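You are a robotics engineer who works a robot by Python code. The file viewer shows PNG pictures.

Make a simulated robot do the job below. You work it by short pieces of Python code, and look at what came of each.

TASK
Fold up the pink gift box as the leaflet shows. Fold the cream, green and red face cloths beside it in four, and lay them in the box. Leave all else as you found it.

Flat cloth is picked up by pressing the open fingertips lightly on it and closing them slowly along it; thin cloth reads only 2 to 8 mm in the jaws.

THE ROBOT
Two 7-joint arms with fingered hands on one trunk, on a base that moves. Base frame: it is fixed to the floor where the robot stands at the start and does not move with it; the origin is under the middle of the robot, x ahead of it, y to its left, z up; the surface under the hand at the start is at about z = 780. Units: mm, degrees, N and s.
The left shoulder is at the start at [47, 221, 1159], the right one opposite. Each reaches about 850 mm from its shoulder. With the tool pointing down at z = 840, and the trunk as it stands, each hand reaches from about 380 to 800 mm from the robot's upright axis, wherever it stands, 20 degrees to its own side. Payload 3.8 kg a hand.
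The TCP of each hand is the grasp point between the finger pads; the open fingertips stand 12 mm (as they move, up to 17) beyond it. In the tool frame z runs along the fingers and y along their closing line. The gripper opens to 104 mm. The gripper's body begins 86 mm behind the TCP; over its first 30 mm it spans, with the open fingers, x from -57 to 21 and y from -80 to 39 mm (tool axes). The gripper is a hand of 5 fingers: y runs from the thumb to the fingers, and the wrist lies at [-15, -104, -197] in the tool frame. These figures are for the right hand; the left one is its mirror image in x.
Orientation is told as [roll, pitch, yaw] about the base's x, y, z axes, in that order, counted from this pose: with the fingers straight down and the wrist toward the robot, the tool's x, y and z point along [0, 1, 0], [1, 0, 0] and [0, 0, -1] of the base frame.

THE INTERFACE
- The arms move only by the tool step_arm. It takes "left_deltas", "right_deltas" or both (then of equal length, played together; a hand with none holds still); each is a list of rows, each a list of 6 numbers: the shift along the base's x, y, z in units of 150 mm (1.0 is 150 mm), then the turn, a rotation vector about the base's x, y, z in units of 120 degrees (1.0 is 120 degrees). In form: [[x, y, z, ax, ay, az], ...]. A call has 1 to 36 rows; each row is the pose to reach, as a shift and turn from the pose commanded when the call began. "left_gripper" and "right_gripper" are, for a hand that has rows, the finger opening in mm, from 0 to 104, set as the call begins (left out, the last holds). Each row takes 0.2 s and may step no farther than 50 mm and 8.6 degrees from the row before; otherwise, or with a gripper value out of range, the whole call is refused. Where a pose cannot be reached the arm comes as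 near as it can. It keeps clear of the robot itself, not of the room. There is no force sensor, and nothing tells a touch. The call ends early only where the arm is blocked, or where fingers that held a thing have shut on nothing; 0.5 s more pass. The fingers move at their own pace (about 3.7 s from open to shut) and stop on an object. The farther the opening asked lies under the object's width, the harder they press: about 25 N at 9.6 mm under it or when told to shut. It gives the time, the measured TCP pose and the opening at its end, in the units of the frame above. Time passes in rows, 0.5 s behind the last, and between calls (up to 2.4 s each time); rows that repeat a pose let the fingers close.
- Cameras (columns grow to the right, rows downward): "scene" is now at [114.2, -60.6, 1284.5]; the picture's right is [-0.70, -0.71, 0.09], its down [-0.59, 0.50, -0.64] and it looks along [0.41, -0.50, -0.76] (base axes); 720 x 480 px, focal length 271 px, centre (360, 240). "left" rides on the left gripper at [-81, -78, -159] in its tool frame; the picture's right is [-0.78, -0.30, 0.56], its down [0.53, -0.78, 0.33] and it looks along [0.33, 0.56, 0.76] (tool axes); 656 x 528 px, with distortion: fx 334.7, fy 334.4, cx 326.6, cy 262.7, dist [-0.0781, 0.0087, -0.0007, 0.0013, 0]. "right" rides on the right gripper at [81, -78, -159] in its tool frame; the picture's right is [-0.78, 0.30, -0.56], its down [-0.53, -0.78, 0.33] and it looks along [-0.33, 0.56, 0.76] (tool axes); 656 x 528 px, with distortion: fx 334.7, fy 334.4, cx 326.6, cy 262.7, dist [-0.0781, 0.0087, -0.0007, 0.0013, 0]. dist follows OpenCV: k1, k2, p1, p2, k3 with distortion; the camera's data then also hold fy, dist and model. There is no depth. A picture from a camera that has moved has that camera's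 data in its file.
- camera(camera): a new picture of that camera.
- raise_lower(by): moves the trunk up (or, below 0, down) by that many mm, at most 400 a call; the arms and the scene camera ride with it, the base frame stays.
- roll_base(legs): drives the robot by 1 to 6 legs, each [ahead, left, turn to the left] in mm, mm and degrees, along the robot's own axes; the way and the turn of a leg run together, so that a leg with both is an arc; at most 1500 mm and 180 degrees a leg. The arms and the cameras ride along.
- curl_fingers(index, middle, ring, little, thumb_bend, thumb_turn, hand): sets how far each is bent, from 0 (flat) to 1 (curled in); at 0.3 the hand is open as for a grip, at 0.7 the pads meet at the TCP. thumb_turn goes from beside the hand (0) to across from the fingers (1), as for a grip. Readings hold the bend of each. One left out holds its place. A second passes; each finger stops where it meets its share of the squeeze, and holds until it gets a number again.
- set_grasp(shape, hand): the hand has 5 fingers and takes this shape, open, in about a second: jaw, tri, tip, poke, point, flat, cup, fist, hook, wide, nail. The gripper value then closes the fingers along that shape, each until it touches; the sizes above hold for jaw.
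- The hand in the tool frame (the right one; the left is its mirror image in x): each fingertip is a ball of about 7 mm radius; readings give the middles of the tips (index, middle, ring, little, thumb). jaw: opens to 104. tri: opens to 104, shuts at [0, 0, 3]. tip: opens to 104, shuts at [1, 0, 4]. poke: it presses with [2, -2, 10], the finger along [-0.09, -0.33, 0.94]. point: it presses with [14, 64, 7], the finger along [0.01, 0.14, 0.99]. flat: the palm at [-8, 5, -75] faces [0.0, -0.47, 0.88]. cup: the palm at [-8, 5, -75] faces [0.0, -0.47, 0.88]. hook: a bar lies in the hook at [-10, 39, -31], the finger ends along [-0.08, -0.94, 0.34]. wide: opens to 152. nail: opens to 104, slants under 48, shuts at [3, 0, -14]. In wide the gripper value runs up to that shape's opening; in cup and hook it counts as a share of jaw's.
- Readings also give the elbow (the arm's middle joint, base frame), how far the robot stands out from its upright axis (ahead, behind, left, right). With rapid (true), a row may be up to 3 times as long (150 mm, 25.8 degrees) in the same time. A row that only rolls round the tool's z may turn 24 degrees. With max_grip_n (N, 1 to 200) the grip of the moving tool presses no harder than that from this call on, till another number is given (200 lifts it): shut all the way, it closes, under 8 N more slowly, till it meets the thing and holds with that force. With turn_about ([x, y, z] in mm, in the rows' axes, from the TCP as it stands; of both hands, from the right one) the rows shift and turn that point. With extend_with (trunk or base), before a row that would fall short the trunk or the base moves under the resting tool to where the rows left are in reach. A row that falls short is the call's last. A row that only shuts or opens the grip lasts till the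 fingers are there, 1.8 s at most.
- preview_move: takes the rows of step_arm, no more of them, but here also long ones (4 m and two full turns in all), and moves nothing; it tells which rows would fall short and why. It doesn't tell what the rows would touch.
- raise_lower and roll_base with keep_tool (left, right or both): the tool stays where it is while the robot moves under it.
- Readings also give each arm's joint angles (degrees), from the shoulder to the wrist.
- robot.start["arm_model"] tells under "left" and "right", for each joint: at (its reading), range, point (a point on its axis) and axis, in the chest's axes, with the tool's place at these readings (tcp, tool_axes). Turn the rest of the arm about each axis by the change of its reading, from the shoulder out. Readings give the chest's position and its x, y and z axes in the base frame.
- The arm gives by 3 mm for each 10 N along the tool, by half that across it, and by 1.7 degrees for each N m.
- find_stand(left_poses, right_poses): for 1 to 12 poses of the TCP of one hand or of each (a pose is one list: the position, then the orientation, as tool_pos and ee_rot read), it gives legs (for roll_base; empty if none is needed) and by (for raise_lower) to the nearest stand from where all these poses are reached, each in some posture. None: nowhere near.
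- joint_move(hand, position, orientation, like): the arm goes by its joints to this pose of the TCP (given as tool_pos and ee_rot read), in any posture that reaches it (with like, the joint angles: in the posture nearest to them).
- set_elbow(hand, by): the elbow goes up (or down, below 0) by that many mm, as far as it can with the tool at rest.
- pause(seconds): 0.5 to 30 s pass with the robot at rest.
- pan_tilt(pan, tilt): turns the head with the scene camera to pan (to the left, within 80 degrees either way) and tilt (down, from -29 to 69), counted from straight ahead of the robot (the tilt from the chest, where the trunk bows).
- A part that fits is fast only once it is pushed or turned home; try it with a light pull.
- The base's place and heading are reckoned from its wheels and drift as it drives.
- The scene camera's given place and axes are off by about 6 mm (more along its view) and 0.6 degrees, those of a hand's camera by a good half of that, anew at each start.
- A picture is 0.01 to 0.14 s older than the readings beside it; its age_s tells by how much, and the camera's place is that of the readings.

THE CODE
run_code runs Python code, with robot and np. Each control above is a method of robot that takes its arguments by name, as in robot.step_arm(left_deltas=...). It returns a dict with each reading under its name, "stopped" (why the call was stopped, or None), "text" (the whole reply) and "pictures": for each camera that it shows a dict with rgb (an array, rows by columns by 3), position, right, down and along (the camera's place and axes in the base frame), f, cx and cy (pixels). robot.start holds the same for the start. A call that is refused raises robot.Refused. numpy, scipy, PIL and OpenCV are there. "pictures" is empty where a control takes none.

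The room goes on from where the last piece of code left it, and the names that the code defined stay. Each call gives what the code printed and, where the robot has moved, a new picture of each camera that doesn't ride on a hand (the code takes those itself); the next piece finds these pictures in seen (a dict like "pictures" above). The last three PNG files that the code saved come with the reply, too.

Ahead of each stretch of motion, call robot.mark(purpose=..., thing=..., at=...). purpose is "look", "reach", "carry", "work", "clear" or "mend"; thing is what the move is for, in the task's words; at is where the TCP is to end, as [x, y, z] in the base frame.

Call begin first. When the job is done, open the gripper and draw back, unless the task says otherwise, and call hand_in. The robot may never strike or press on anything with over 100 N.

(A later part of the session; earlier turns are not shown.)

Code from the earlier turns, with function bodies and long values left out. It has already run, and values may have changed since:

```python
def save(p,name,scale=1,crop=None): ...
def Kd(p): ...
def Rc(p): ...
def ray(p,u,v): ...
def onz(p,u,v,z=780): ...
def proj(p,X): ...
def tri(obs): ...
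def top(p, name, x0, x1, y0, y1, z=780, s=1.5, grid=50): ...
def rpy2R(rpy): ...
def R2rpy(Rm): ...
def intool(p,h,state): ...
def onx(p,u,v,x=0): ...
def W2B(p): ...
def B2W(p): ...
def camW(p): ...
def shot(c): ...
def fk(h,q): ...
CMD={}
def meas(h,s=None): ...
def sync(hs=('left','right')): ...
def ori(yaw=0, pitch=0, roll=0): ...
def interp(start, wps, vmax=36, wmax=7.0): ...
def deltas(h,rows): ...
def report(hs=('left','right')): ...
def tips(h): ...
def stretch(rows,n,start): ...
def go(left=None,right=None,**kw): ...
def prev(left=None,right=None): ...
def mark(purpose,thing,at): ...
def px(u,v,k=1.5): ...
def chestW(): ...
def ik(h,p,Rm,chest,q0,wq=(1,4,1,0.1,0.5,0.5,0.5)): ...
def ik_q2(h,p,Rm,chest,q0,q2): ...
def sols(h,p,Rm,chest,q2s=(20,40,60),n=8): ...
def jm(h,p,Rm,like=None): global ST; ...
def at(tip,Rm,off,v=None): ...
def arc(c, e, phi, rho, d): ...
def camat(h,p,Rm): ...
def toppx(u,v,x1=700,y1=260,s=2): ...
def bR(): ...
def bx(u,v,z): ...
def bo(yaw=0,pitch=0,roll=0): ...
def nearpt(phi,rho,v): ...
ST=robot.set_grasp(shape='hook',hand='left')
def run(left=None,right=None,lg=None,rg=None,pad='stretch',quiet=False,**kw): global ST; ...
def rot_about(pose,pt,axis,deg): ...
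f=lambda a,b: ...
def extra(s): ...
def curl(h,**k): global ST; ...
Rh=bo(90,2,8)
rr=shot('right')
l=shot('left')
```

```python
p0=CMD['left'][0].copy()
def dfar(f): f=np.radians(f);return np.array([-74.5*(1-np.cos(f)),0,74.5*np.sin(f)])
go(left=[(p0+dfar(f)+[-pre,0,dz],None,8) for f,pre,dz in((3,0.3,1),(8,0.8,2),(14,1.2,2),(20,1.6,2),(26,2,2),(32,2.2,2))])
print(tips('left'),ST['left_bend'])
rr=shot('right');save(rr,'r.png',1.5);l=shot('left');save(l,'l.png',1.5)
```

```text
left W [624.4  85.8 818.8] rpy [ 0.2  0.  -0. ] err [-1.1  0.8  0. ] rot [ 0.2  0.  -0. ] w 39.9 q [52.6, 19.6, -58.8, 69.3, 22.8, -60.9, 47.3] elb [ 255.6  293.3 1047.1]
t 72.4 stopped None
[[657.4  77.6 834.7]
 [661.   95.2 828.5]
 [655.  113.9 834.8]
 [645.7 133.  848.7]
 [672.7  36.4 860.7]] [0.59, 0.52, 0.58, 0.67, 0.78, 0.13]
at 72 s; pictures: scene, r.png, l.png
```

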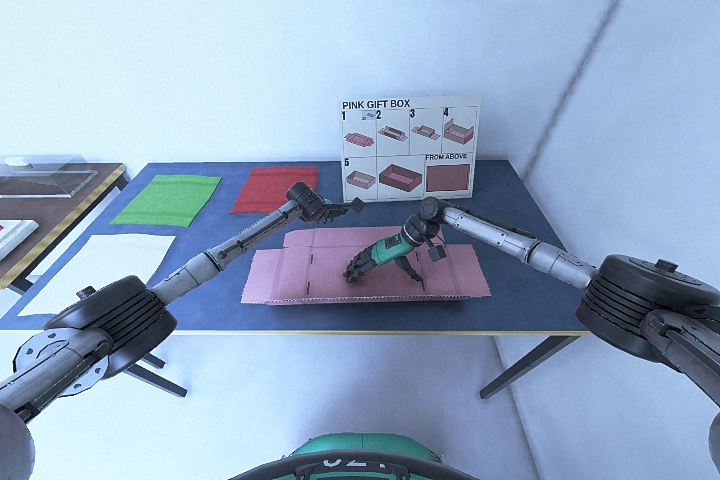

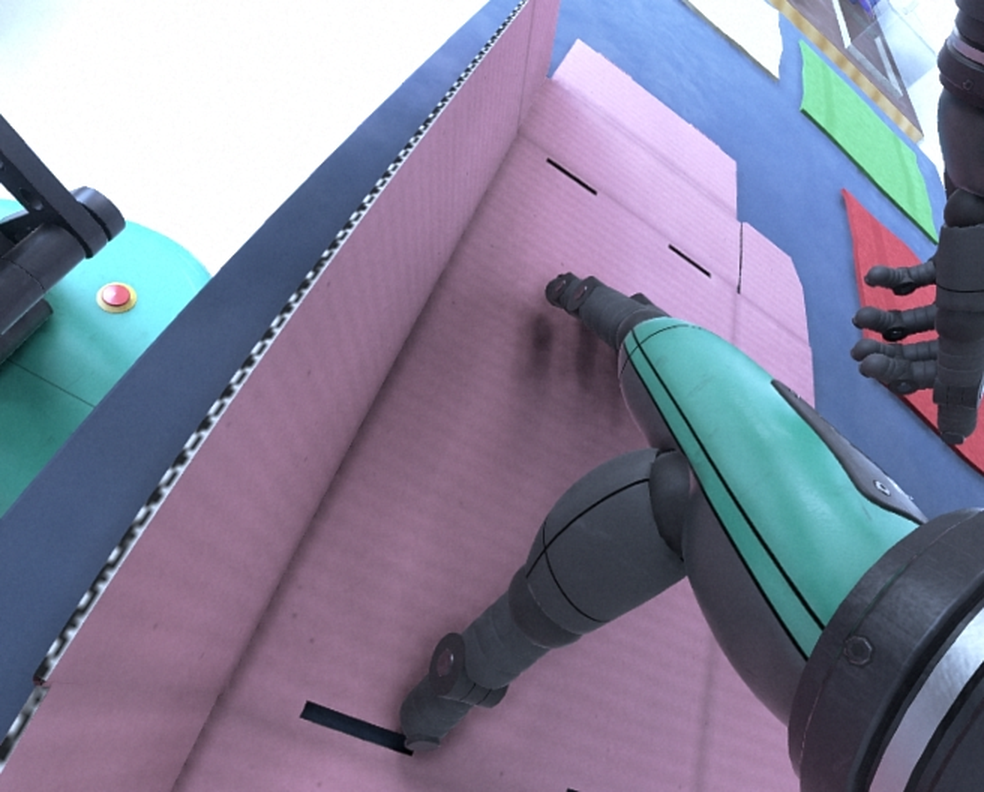

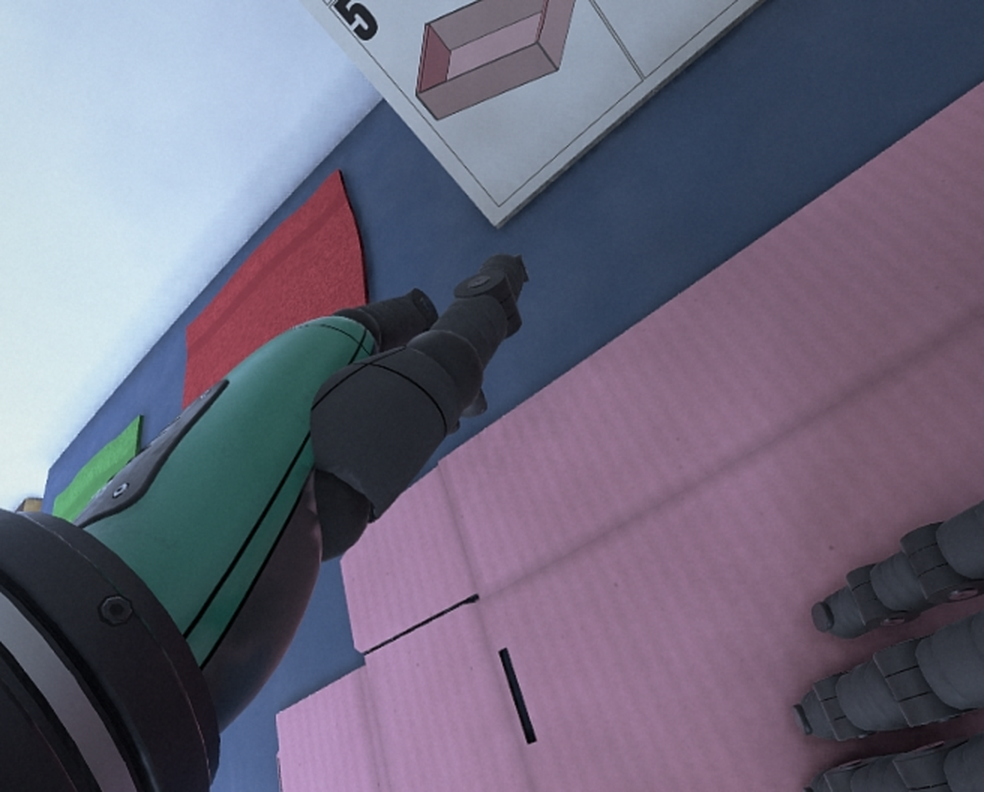

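```python
report();print(tips('right'),ST['right_bend'],ST['right_fingertips'])
top(l,'a.png',500,740,-60,300,z=783,s=3.5)
top(rr,'b.png',380,720,-220,320,z=783,s=2.5)
```

```text
left W [624.4  85.8 818.8] rpy [ 0.2  0.  -0. ] err [-1.1  0.8  0. ] rot [ 0.2  0.  -0. ] w 39.9 q [52.6, 19.6, -58.8, 69.3, 22.8, -60.9, 47.3] elb [ 255.6  293.3 1047.1]
right W [485.5 -66.7 777.8] rpy [ 8.1  1.9 90.5] err [0.6 1.1 2.8] rot [ 0.1  0.1 -0. ] w 157.3 q [59.7, 25.7, -75.4, 61.9, 100.0, -63.8, -65.8] elb [ 259.4 -324.1 1074.1]
t 72.4 stopped None
[[ 476.9   26.   795.9]
 [ 499.3   34.7  787.1]
 [ 518.9   27.9  789.9]
 [ 541.     9.   802.9]
 [ 485.5 -145.3  788.9]] [0.04, 0.03, 0.04, 0.03, 0.02, 0.97] [[10.7, 92.1, -19.9], [-12.7, 100.9, -14.6], [-31.7, 93.8, -19.9], [-51.7, 74.3, -35.2], [1.9, -79.0, -8.3]]
at 72 s; pictures: a.png, b.png
```

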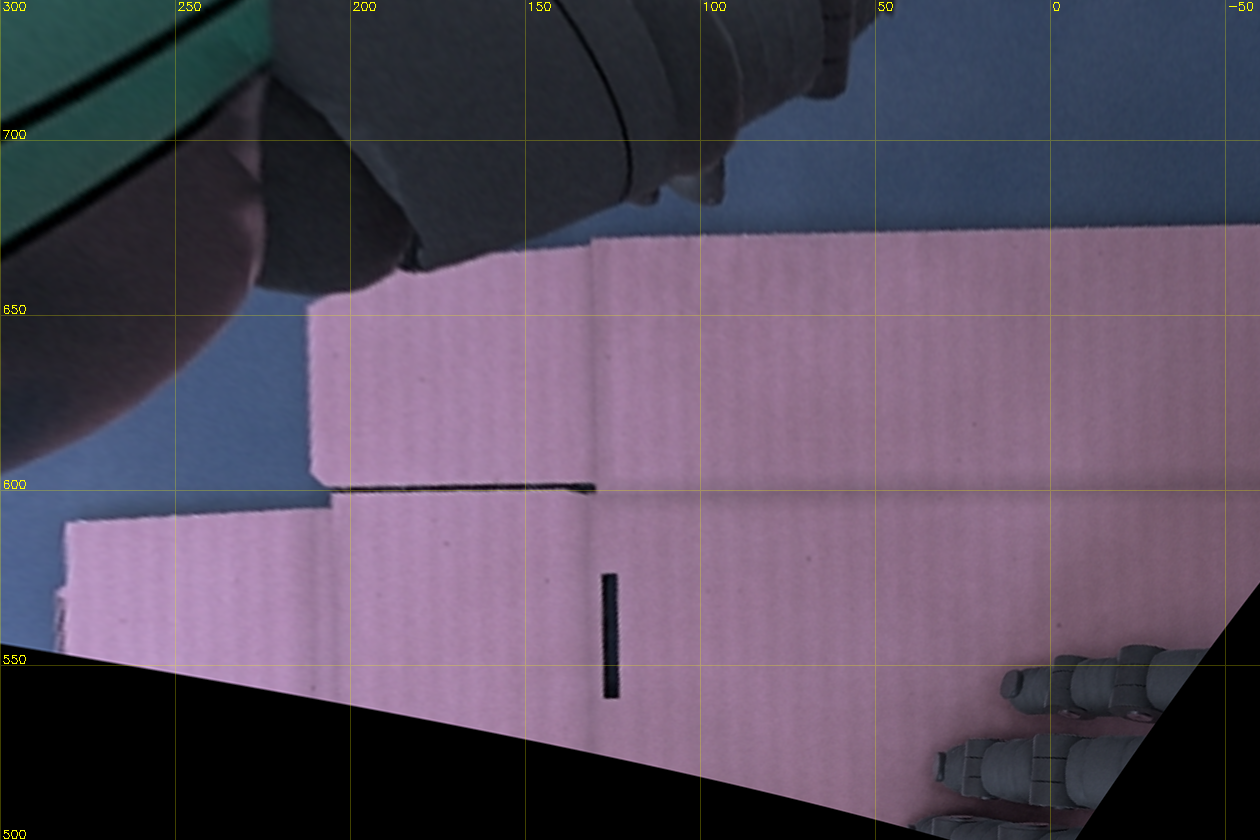

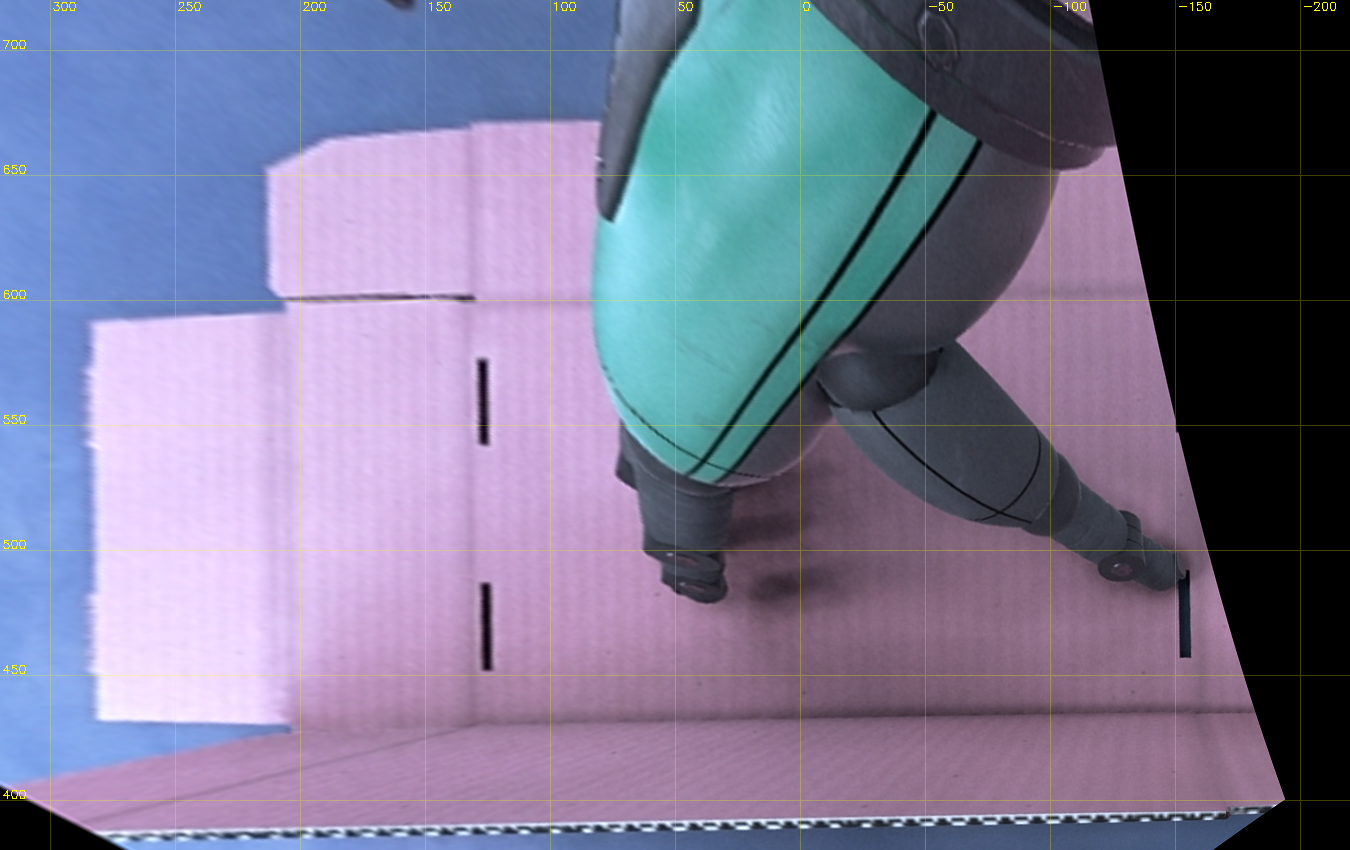

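```python
print([onz(rr,*px(*uv),780) for uv in[(20,500),(210,280),(400,103)]])
BOX=dict(c=np.array([517.,-17.]),yaw=1.0)
EDGE=360.
dx=EDGE+37-517
mark('carry','pink gift box',CMD['right'][0]+[dx,0,-2])
p0=CMD['right'][0].copy()
go(right=[(p0+[-6,0,-2],None,6),(p0+[dx+8,0,-2],None,18),(p0+[dx,0,-2],None,8)],
   left=[((EDGE+37+160.5-5,85,812),ori(0),15)])
rr=shot('right');l=shot('left')
top(rr,'b.png',260,600,-220,320,z=783,s=2.5);top(l,'a.png',260,600,-220,320,z=783,s=2.5)
```

```text
[array([ 363.1, -136. ,  780. ]), array([363.3, -47.9, 780. ]), array([371.4,  96.3, 780. ])]
left W [552.8  85.8 812.4] rpy [ 0.2 -0.1  0. ] err [0.3 0.8 0.4] rot [ 0.2 -0.1  0. ] w 39.9 q [43.8, 28.1, -59.0, 89.5, 17.6, -67.7, 55.0] elb [ 217.1  334.3 1024.9]
right W [368.3 -67.6 777.7] rpy [ 7.7  2.1 90.2] err [3.4 0.2 4.7] rot [-0.1 -0.3 -0.3] w 157.3 q [53.1, 43.5, -79.9, 96.3, 90.2, -53.6, -47.8] elb [ 204.9 -402.7 1074. ]
t 74.6 stopped None
at 75 s; pictures: scene, b.png, a.png
```

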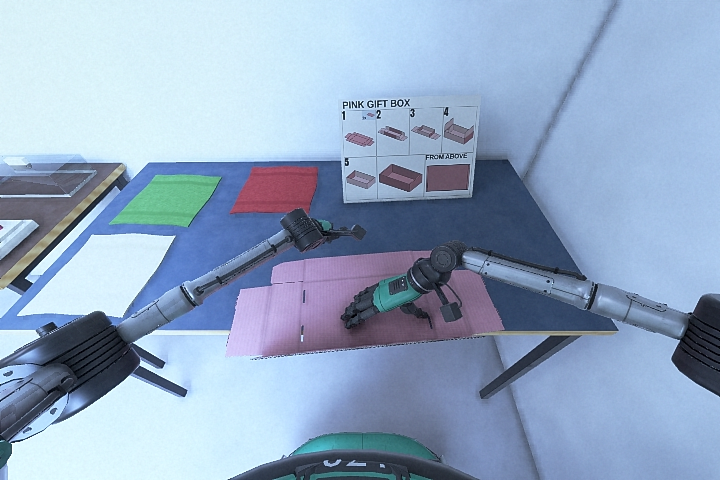

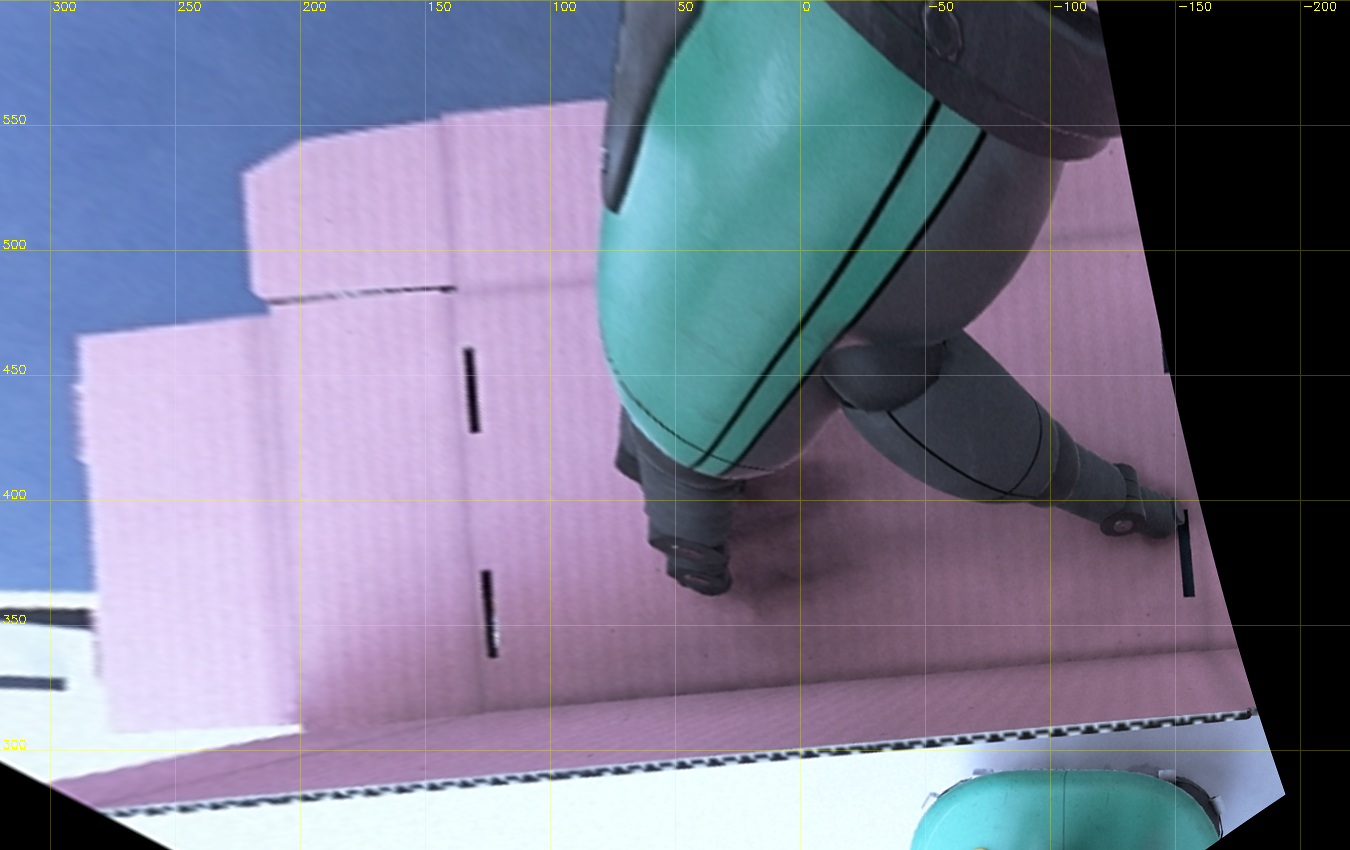

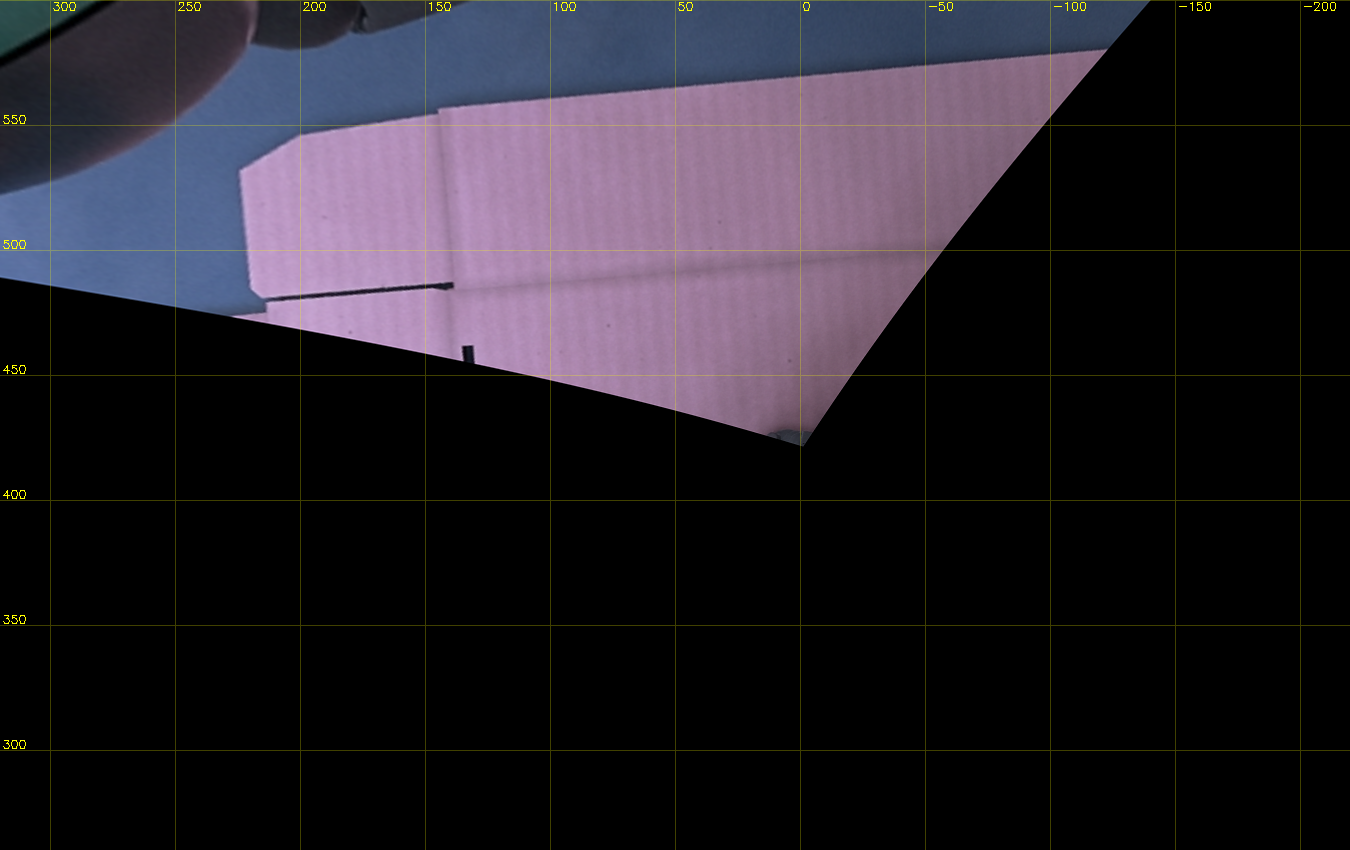

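```python
mid=np.array([382,35,783.])
p0=CMD['right'];pe=rot_about((p0[0]+[-4,0,0],p0[1]),mid,(0,0,1),-7)
go(right=[rot_about((p0[0]+[-2,0,0],p0[1]),mid,(0,0,1),-3.5),pe],left=[((550,85,795),ori(0),10)],quiet=True)
rr=shot('right');top(rr,'b.png',260,600,-220,320,z=783,s=2.5)
TH2=np.array([2,-78.5,-6.5]);Rs=ori(80,-4,4)
mark('work','pink gift box: tip the far side up',at((328,-143,785),Rs,TH2)[0])
go(right=[(pe[0]+[4,0,14],pe[1],8),at((329,-143,800),Rs,TH2,12)],left=[((548,85,785),ori(0),10)])
print(tips('right'))
rr=shot('right');top(rr,'a.png',260,600,-220,320,z=783,s=2.5)
```

```text
left W [548.1  85.5 784.6] rpy [ 0.2  0.  -0. ] err [ 0.1  0.5 -0.4] rot [ 0.2  0.  -0. ] w 39.9 q [42.6, 27.6, -61.0, 86.8, 15.9, -64.3, 56.8] elb [ 212.6  332.1 1020.1]
right W [345.4 -66.  799.8] rpy [ 4.5 -3.9 79.9] err [ 1.2 -0.3  0.9] rot [-0.   0.5 -0.1] w 153.4 q [48.4, 53.6, -78.5, 110.5, 82.9, -41.1, -35.5] elb [ 168.6 -440.4 1086. ]
t 76.8 stopped None
[[ 352.3   24.7  826.7]
 [ 374.3   29.1  820. ]
 [ 395.2   20.   823.7]
 [ 411.5   -4.6  835.8]
 [ 362.2 -141.7  802.6]]
at 77 s; pictures: scene, b.png, a.png
```

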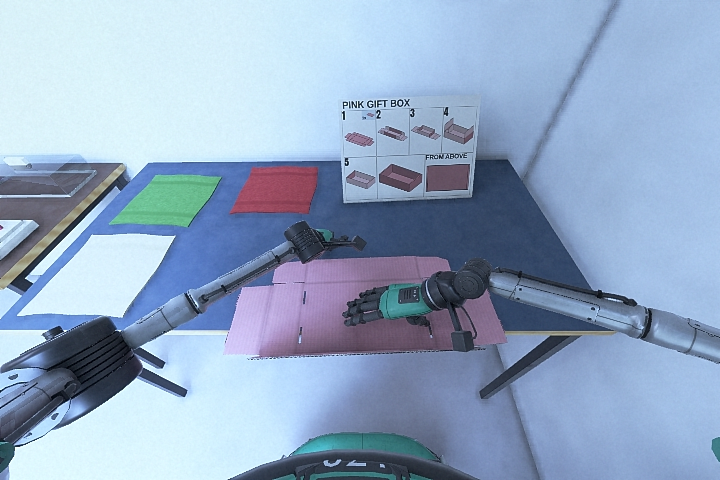

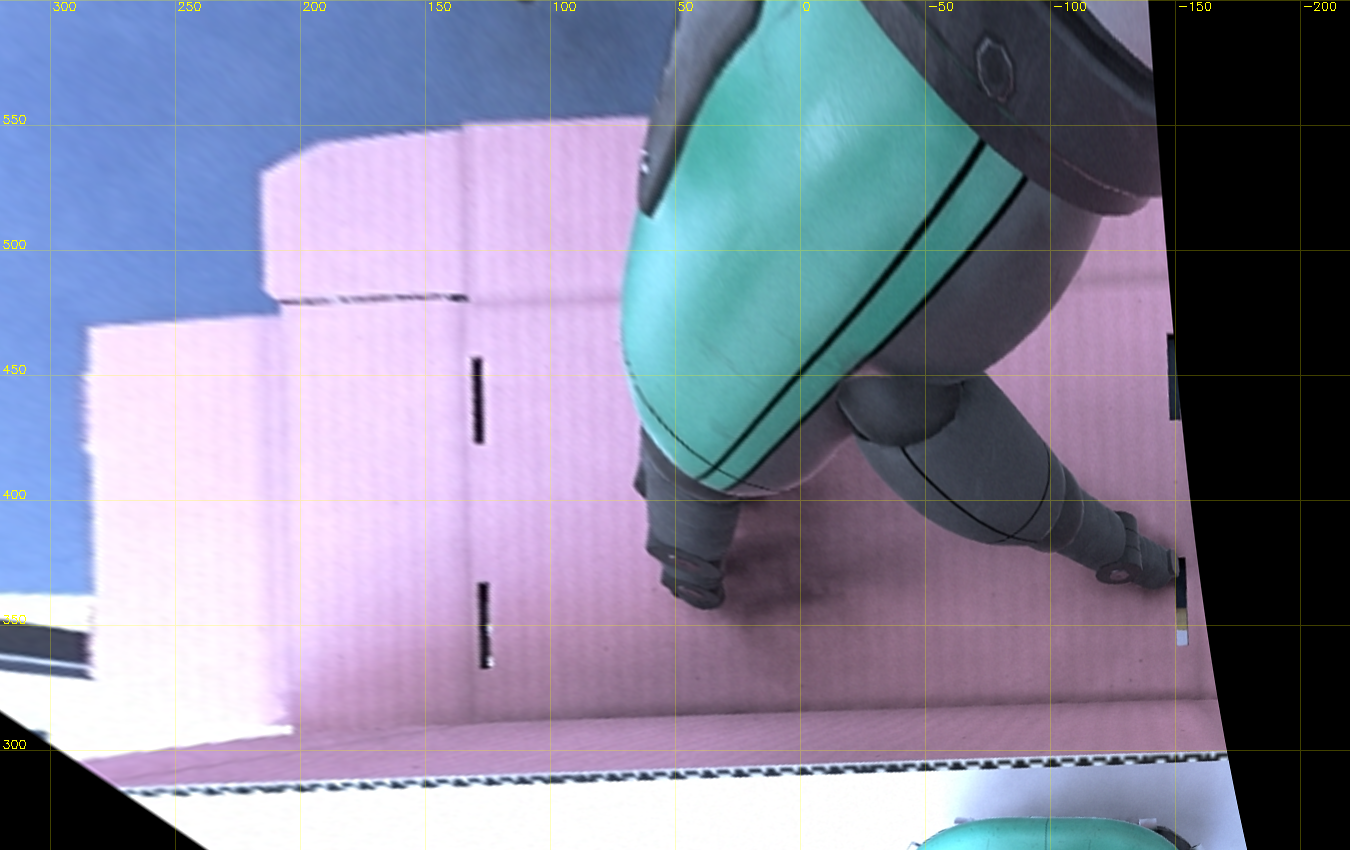

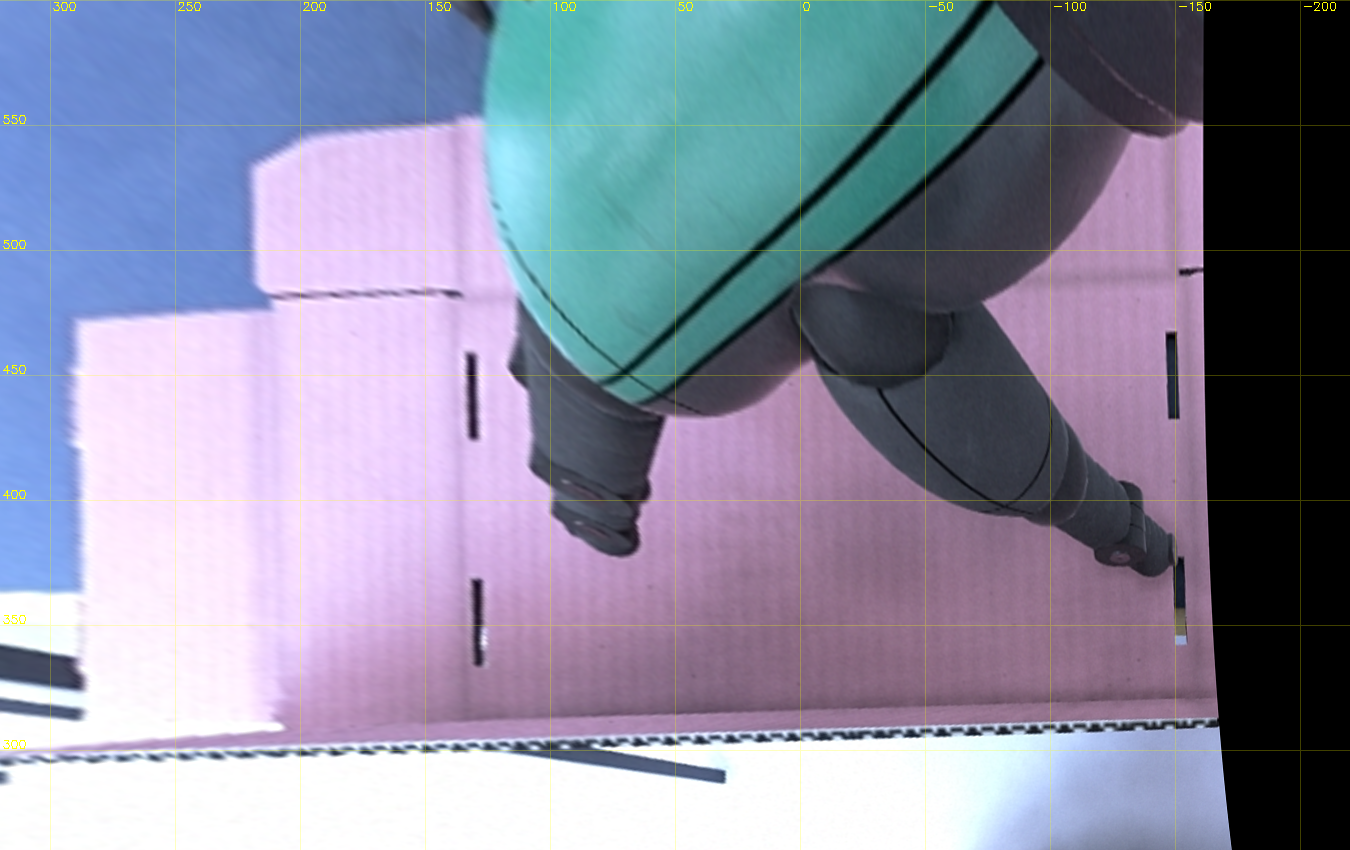

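```python
print(ST['right_fingertips'],ST['right_bend'],extra(ST))
rr=shot('right');save(rr,'r.png',1.5)
s=shot('scene');save(s,'s.png',4,(220,220,530,390))
```

```text
[[10.7, 92.1, -19.9], [-10.7, 99.8, -14.3], [-32.5, 94.8, -20.1], [-51.7, 74.3, -35.2], [-29.1, -71.3, -10.0]] [0.04, 0.04, 0.01, 0.03, 0.05, 1.0]
at 77 s; pictures: r.png, s.png
```

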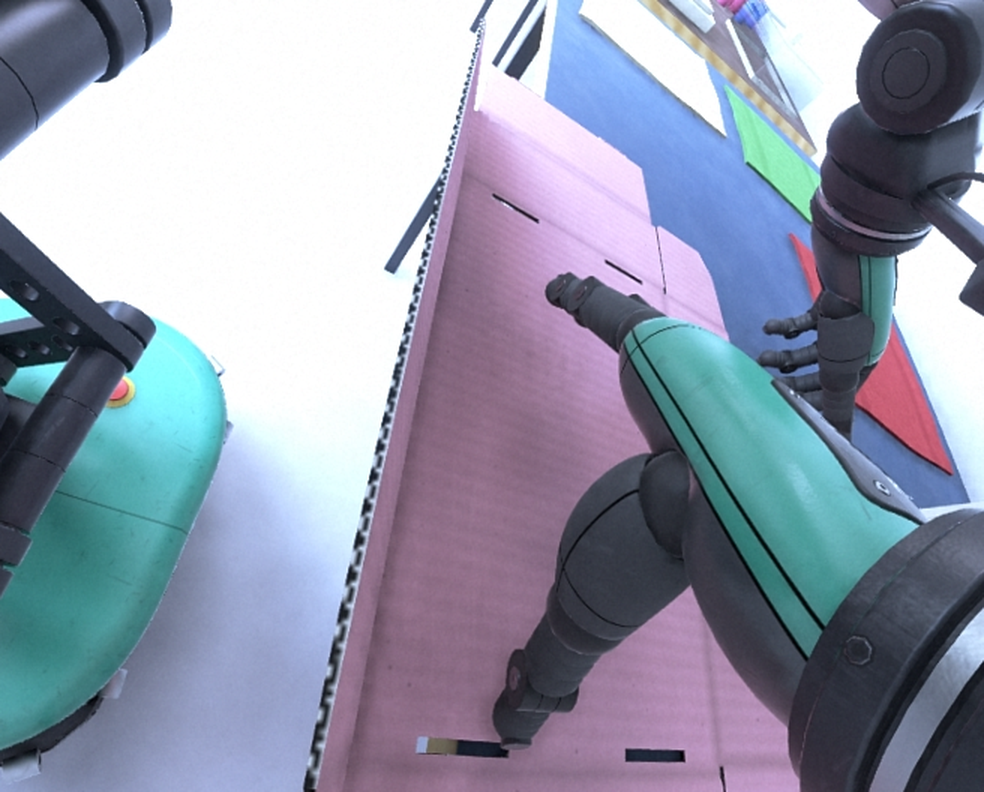

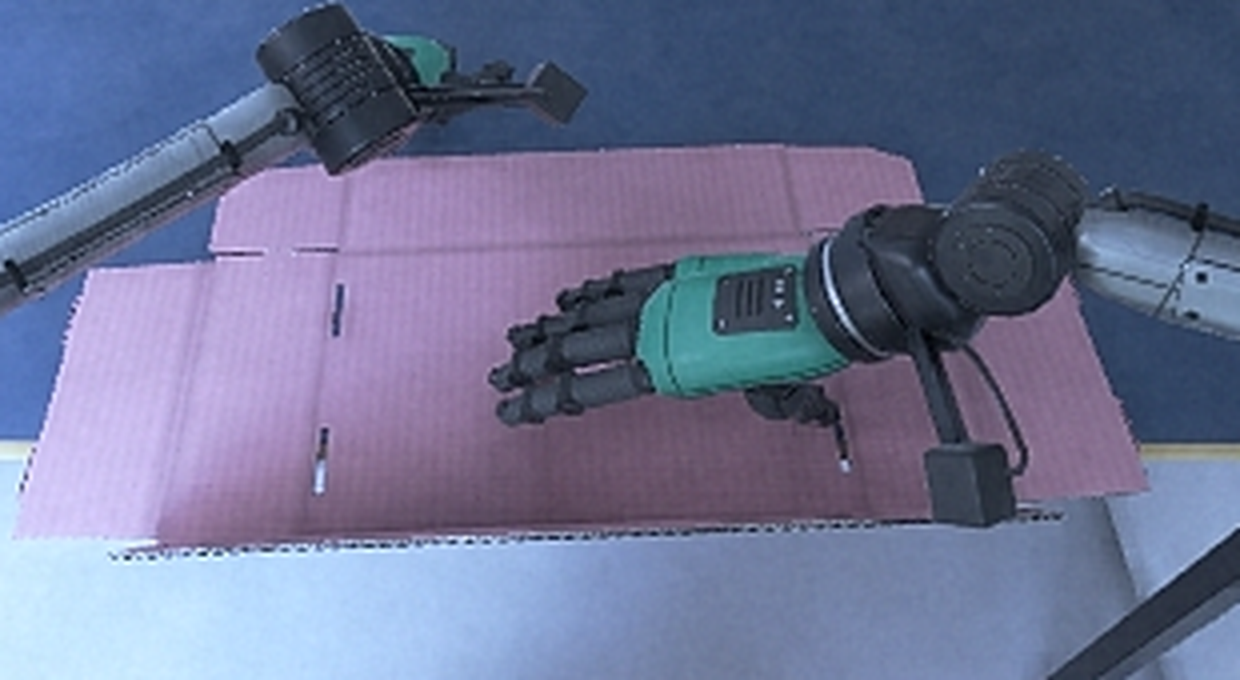

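```python
ST=robot.set_grasp(shape='wide',hand='right');print(ST['right_fingertips'],ST['right_bend']);print(tips('right'))
TH2=np.array(ST['right_fingertips'][4])
go(right=[at((331,-143,793),Rs,TH2,8),at((331,-143,786),Rs,TH2,3.5)])
print(tips('right'),ST['right_fingertips'])
rr=shot('right');save(rr,'r.png',1.5);l=shot('left');save(l,'l.png',1.5)
```

```text
[[6.0, 82.8, -14.1], [-10.9, 86.1, -13.0], [-28.6, 84.0, -17.1], [-45.9, 77.0, -37.9], [-1.8, -82.5, -14.0]] [0.14, 0.14, 0.12, 0.0, 0.0, 1.0]
[[ 353.9   15.2  819.5]
 [ 371.    15.7  817.3]
 [ 388.3   10.3  819.8]
 [ 405.5   -1.1  838.6]
 [ 332.9 -148.5  807.8]]
right W [343.3 -60.3 778.7] rpy [ 4.5 -3.7 80. ] err [0.6 0.2 0.8] rot [-0.2  0.5  0. ] w 151.5 q [46.8, 51.3, -79.4, 107.6, 81.7, -39.6, -36.6] elb [ 170.5 -432.7 1074.9]
t 78.9 stopped None
[[ 352.8   20.1  798.5]
 [ 370.2   18.3  795.6]
 [ 385.8   14.6  798.8]
 [ 404.4    5.5  818.3]
 [ 330.4 -144.2  789.1]] [[5.7, 82.0, -14.1], [-11.9, 83.0, -12.5], [-27.6, 82.3, -17.0], [-45.9, 77.9, -38.4], [-0.6, -84.0, -16.0]]
at 79 s; pictures: scene, r.png, l.png
```

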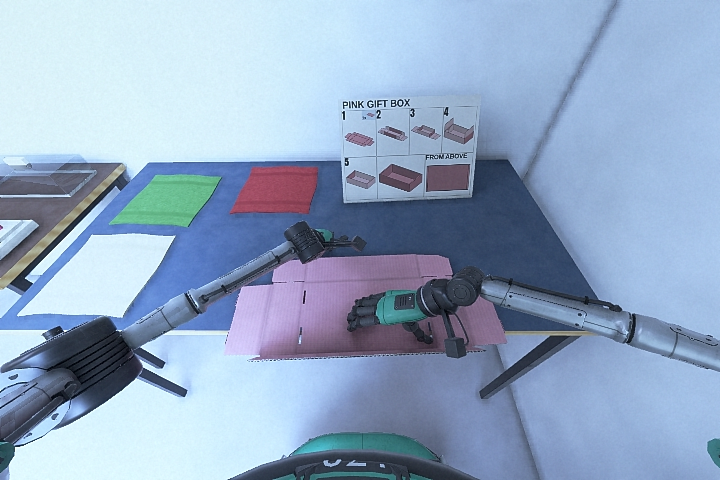

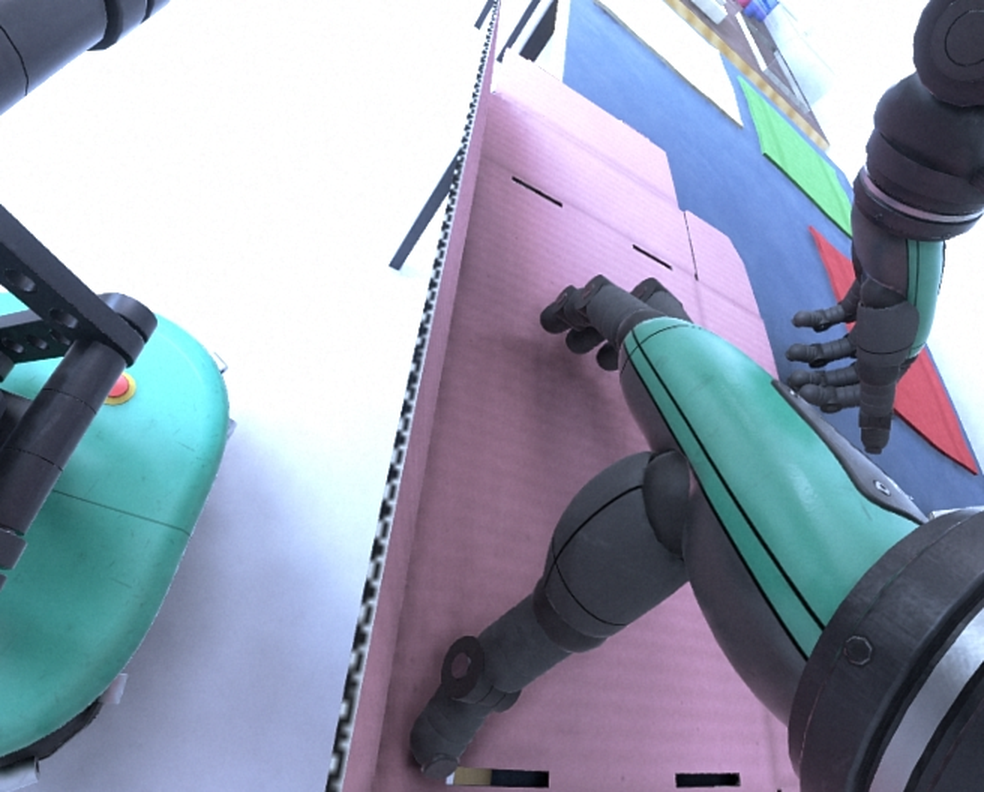

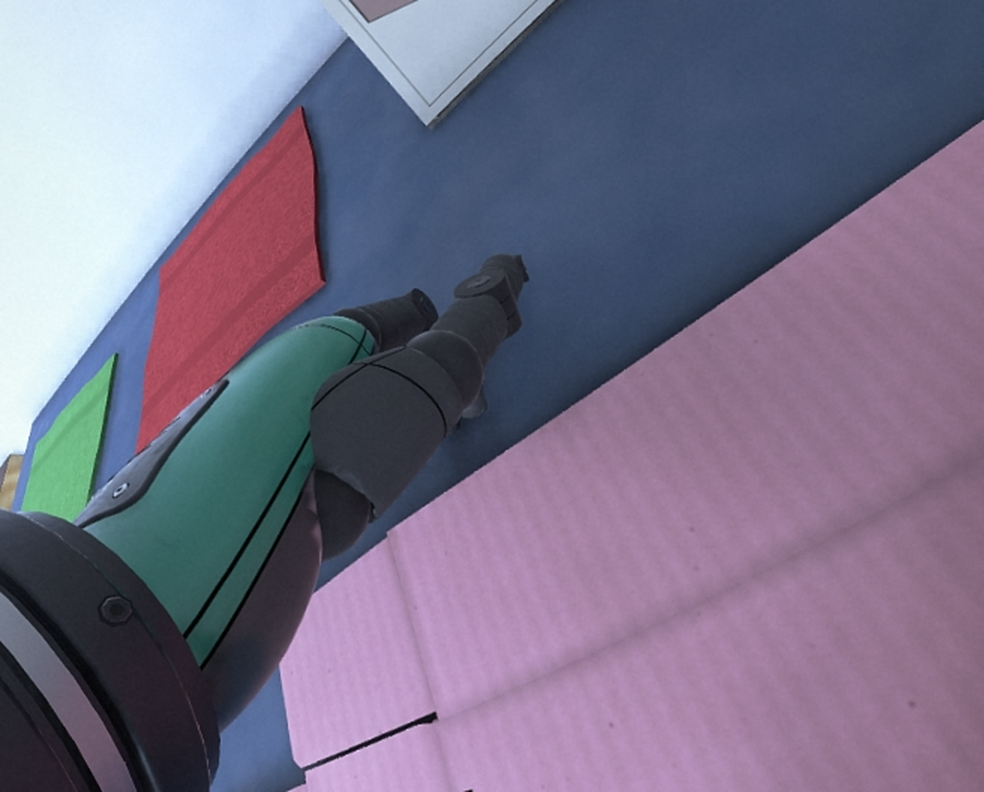

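```python
TH2=np.array([-0.6,-84,-16.]);Rs=ori(80,-8,4)
go(right=[at((331,-144,786.5),ori(80,-6,4),TH2,3),at((331,-144,784),Rs,TH2,3)])
print(tips('right'))
rr=shot('right');save(rr,'r.png',1.5);l=shot('left');save(l,'l.png',1.5)
```

```text
right W [345.1 -60.8 780.7] rpy [ 4.3 -7.5 79.9] err [ 1.  -1.2  0.8] rot [-0.4  0.4 -0.1] w 151.5 q [44.9, 52.6, -78.0, 107.1, 87.1, -36.7, -43.1] elb [ 162.5 -437.2 1075. ]
t 79.5 stopped None
[[ 354.5   18.2  805.8]
 [ 371.9   16.5  803. ]
 [ 387.4   12.6  806.2]
 [ 405.8    2.2  825.4]
 [ 330.4 -144.6  784.9]]
at 80 s; pictures: scene, r.png, l.png
```

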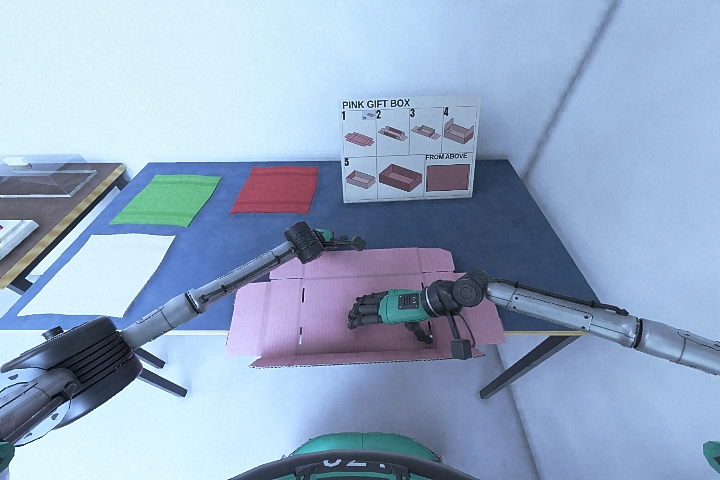

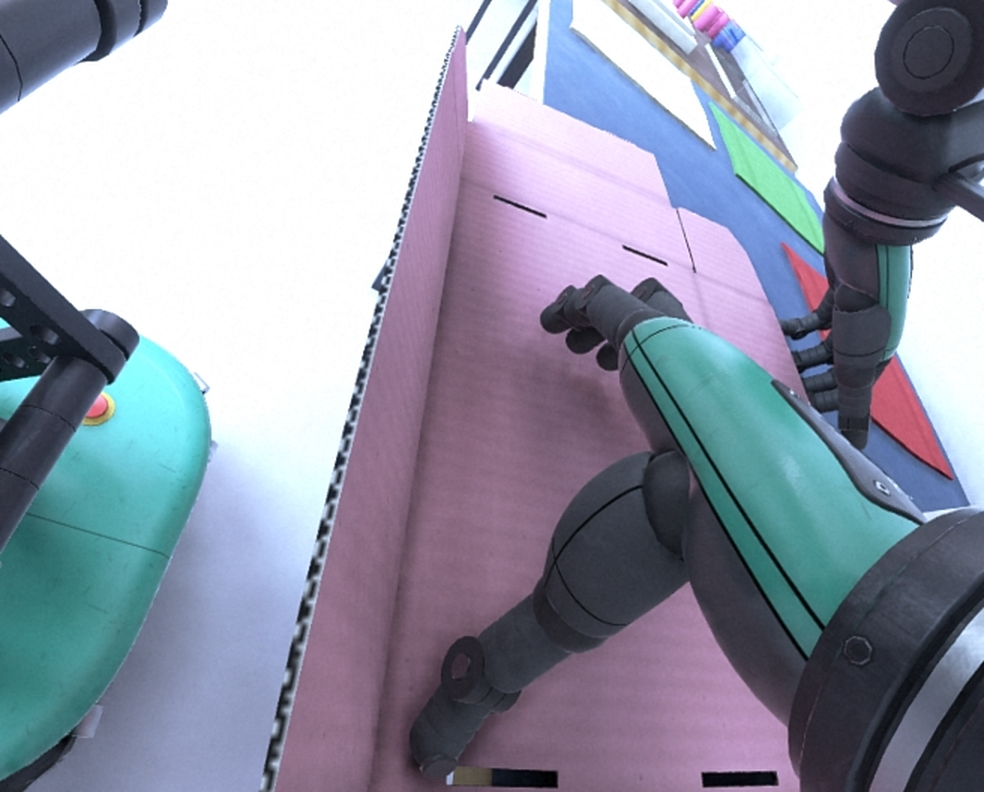

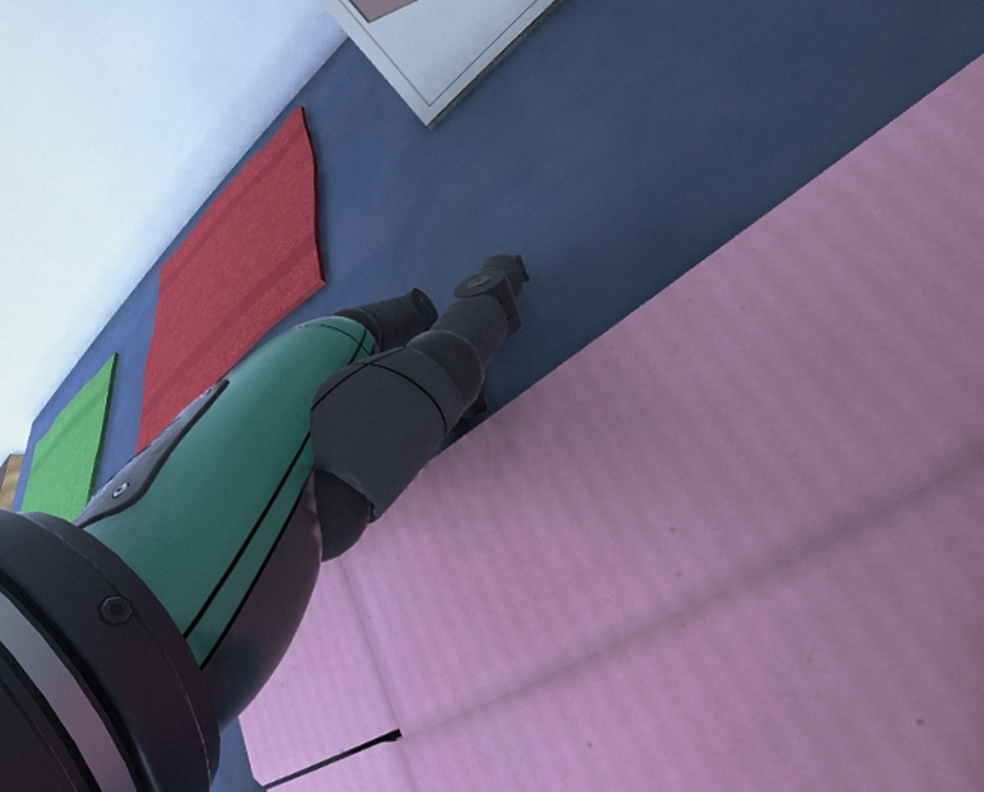

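```python
print(tri([(l,*px(400,735)),(rr,*px(694,271))]))
for z in(800,810,815,820,830):
    print(z,onz(l,*px(520,394),z),onz(l,*px(800,186),z),onz(rr,*px(797,375),z),onz(rr,*px(765,292),z))
print(tips('left'))
```

```text
(array([478.9, 135.1, 807.2]), [0.6125184166528741, 0.6125184166527562])
800 [566.7  55.4 800. ] [572.3 -54.1 800. ] [600.5 109.3 800. ] [597.3 201.7 800. ]
810 [559.9  51.7 810. ] [565.1 -50.1 810. ] [574.8  90.  810. ] [571.9 175.5 810. ]
815 [556.5  49.9 815. ] [561.5 -48.1 815. ] [562.   80.4 815. ] [559.2 162.4 815. ]
820 [553.1  48.1 820. ] [557.9 -46.1 820. ] [549.2  70.8 820. ] [546.5 149.3 820. ]
830 [546.3  44.4 830. ] [550.7 -42.  830. ] [523.5  51.6 830. ] [521.1 123.1 830. ]
[[580.9  77.2 800.5]
 [584.5  94.9 794.3]
 [578.5 113.5 800.6]
 [569.2 132.6 814.5]
 [596.2  36.  826.5]]
at 80 s; pictures: none, as the robot has not moved
```

```python
mark('work','pink gift box: far long wall',(500,85,784))
Rk=ori(1.5,0,-10)
go(left=[((540,85,784),Rk,10),((501,85,784),Rk,13)])
print(tips('left'))
l=shot('left');save(l,'l.png',1.5);rr=shot('right');save(rr,'r.png',1.5)
```

```text
left W [500.9  85.8 784. ] rpy [-9.9  0.2  1.6] err [-0.1  0.8 -0. ] rot [0.1 0.2 0.1] w 39.9 q [33.4, 35.7, -56.7, 99.1, 17.0, -59.3, 63.1] elb [ 171.   370.1 1011. ]
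t 81.1 stopped None
[[534.1  81.5 800.9]
 [537.2  97.9 791.8]
 [530.7 117.2 794.7]
 [520.9 138.1 805.1]
 [551.4  45.8 832.7]]
at 81 s; pictures: scene, l.png, r.png
```

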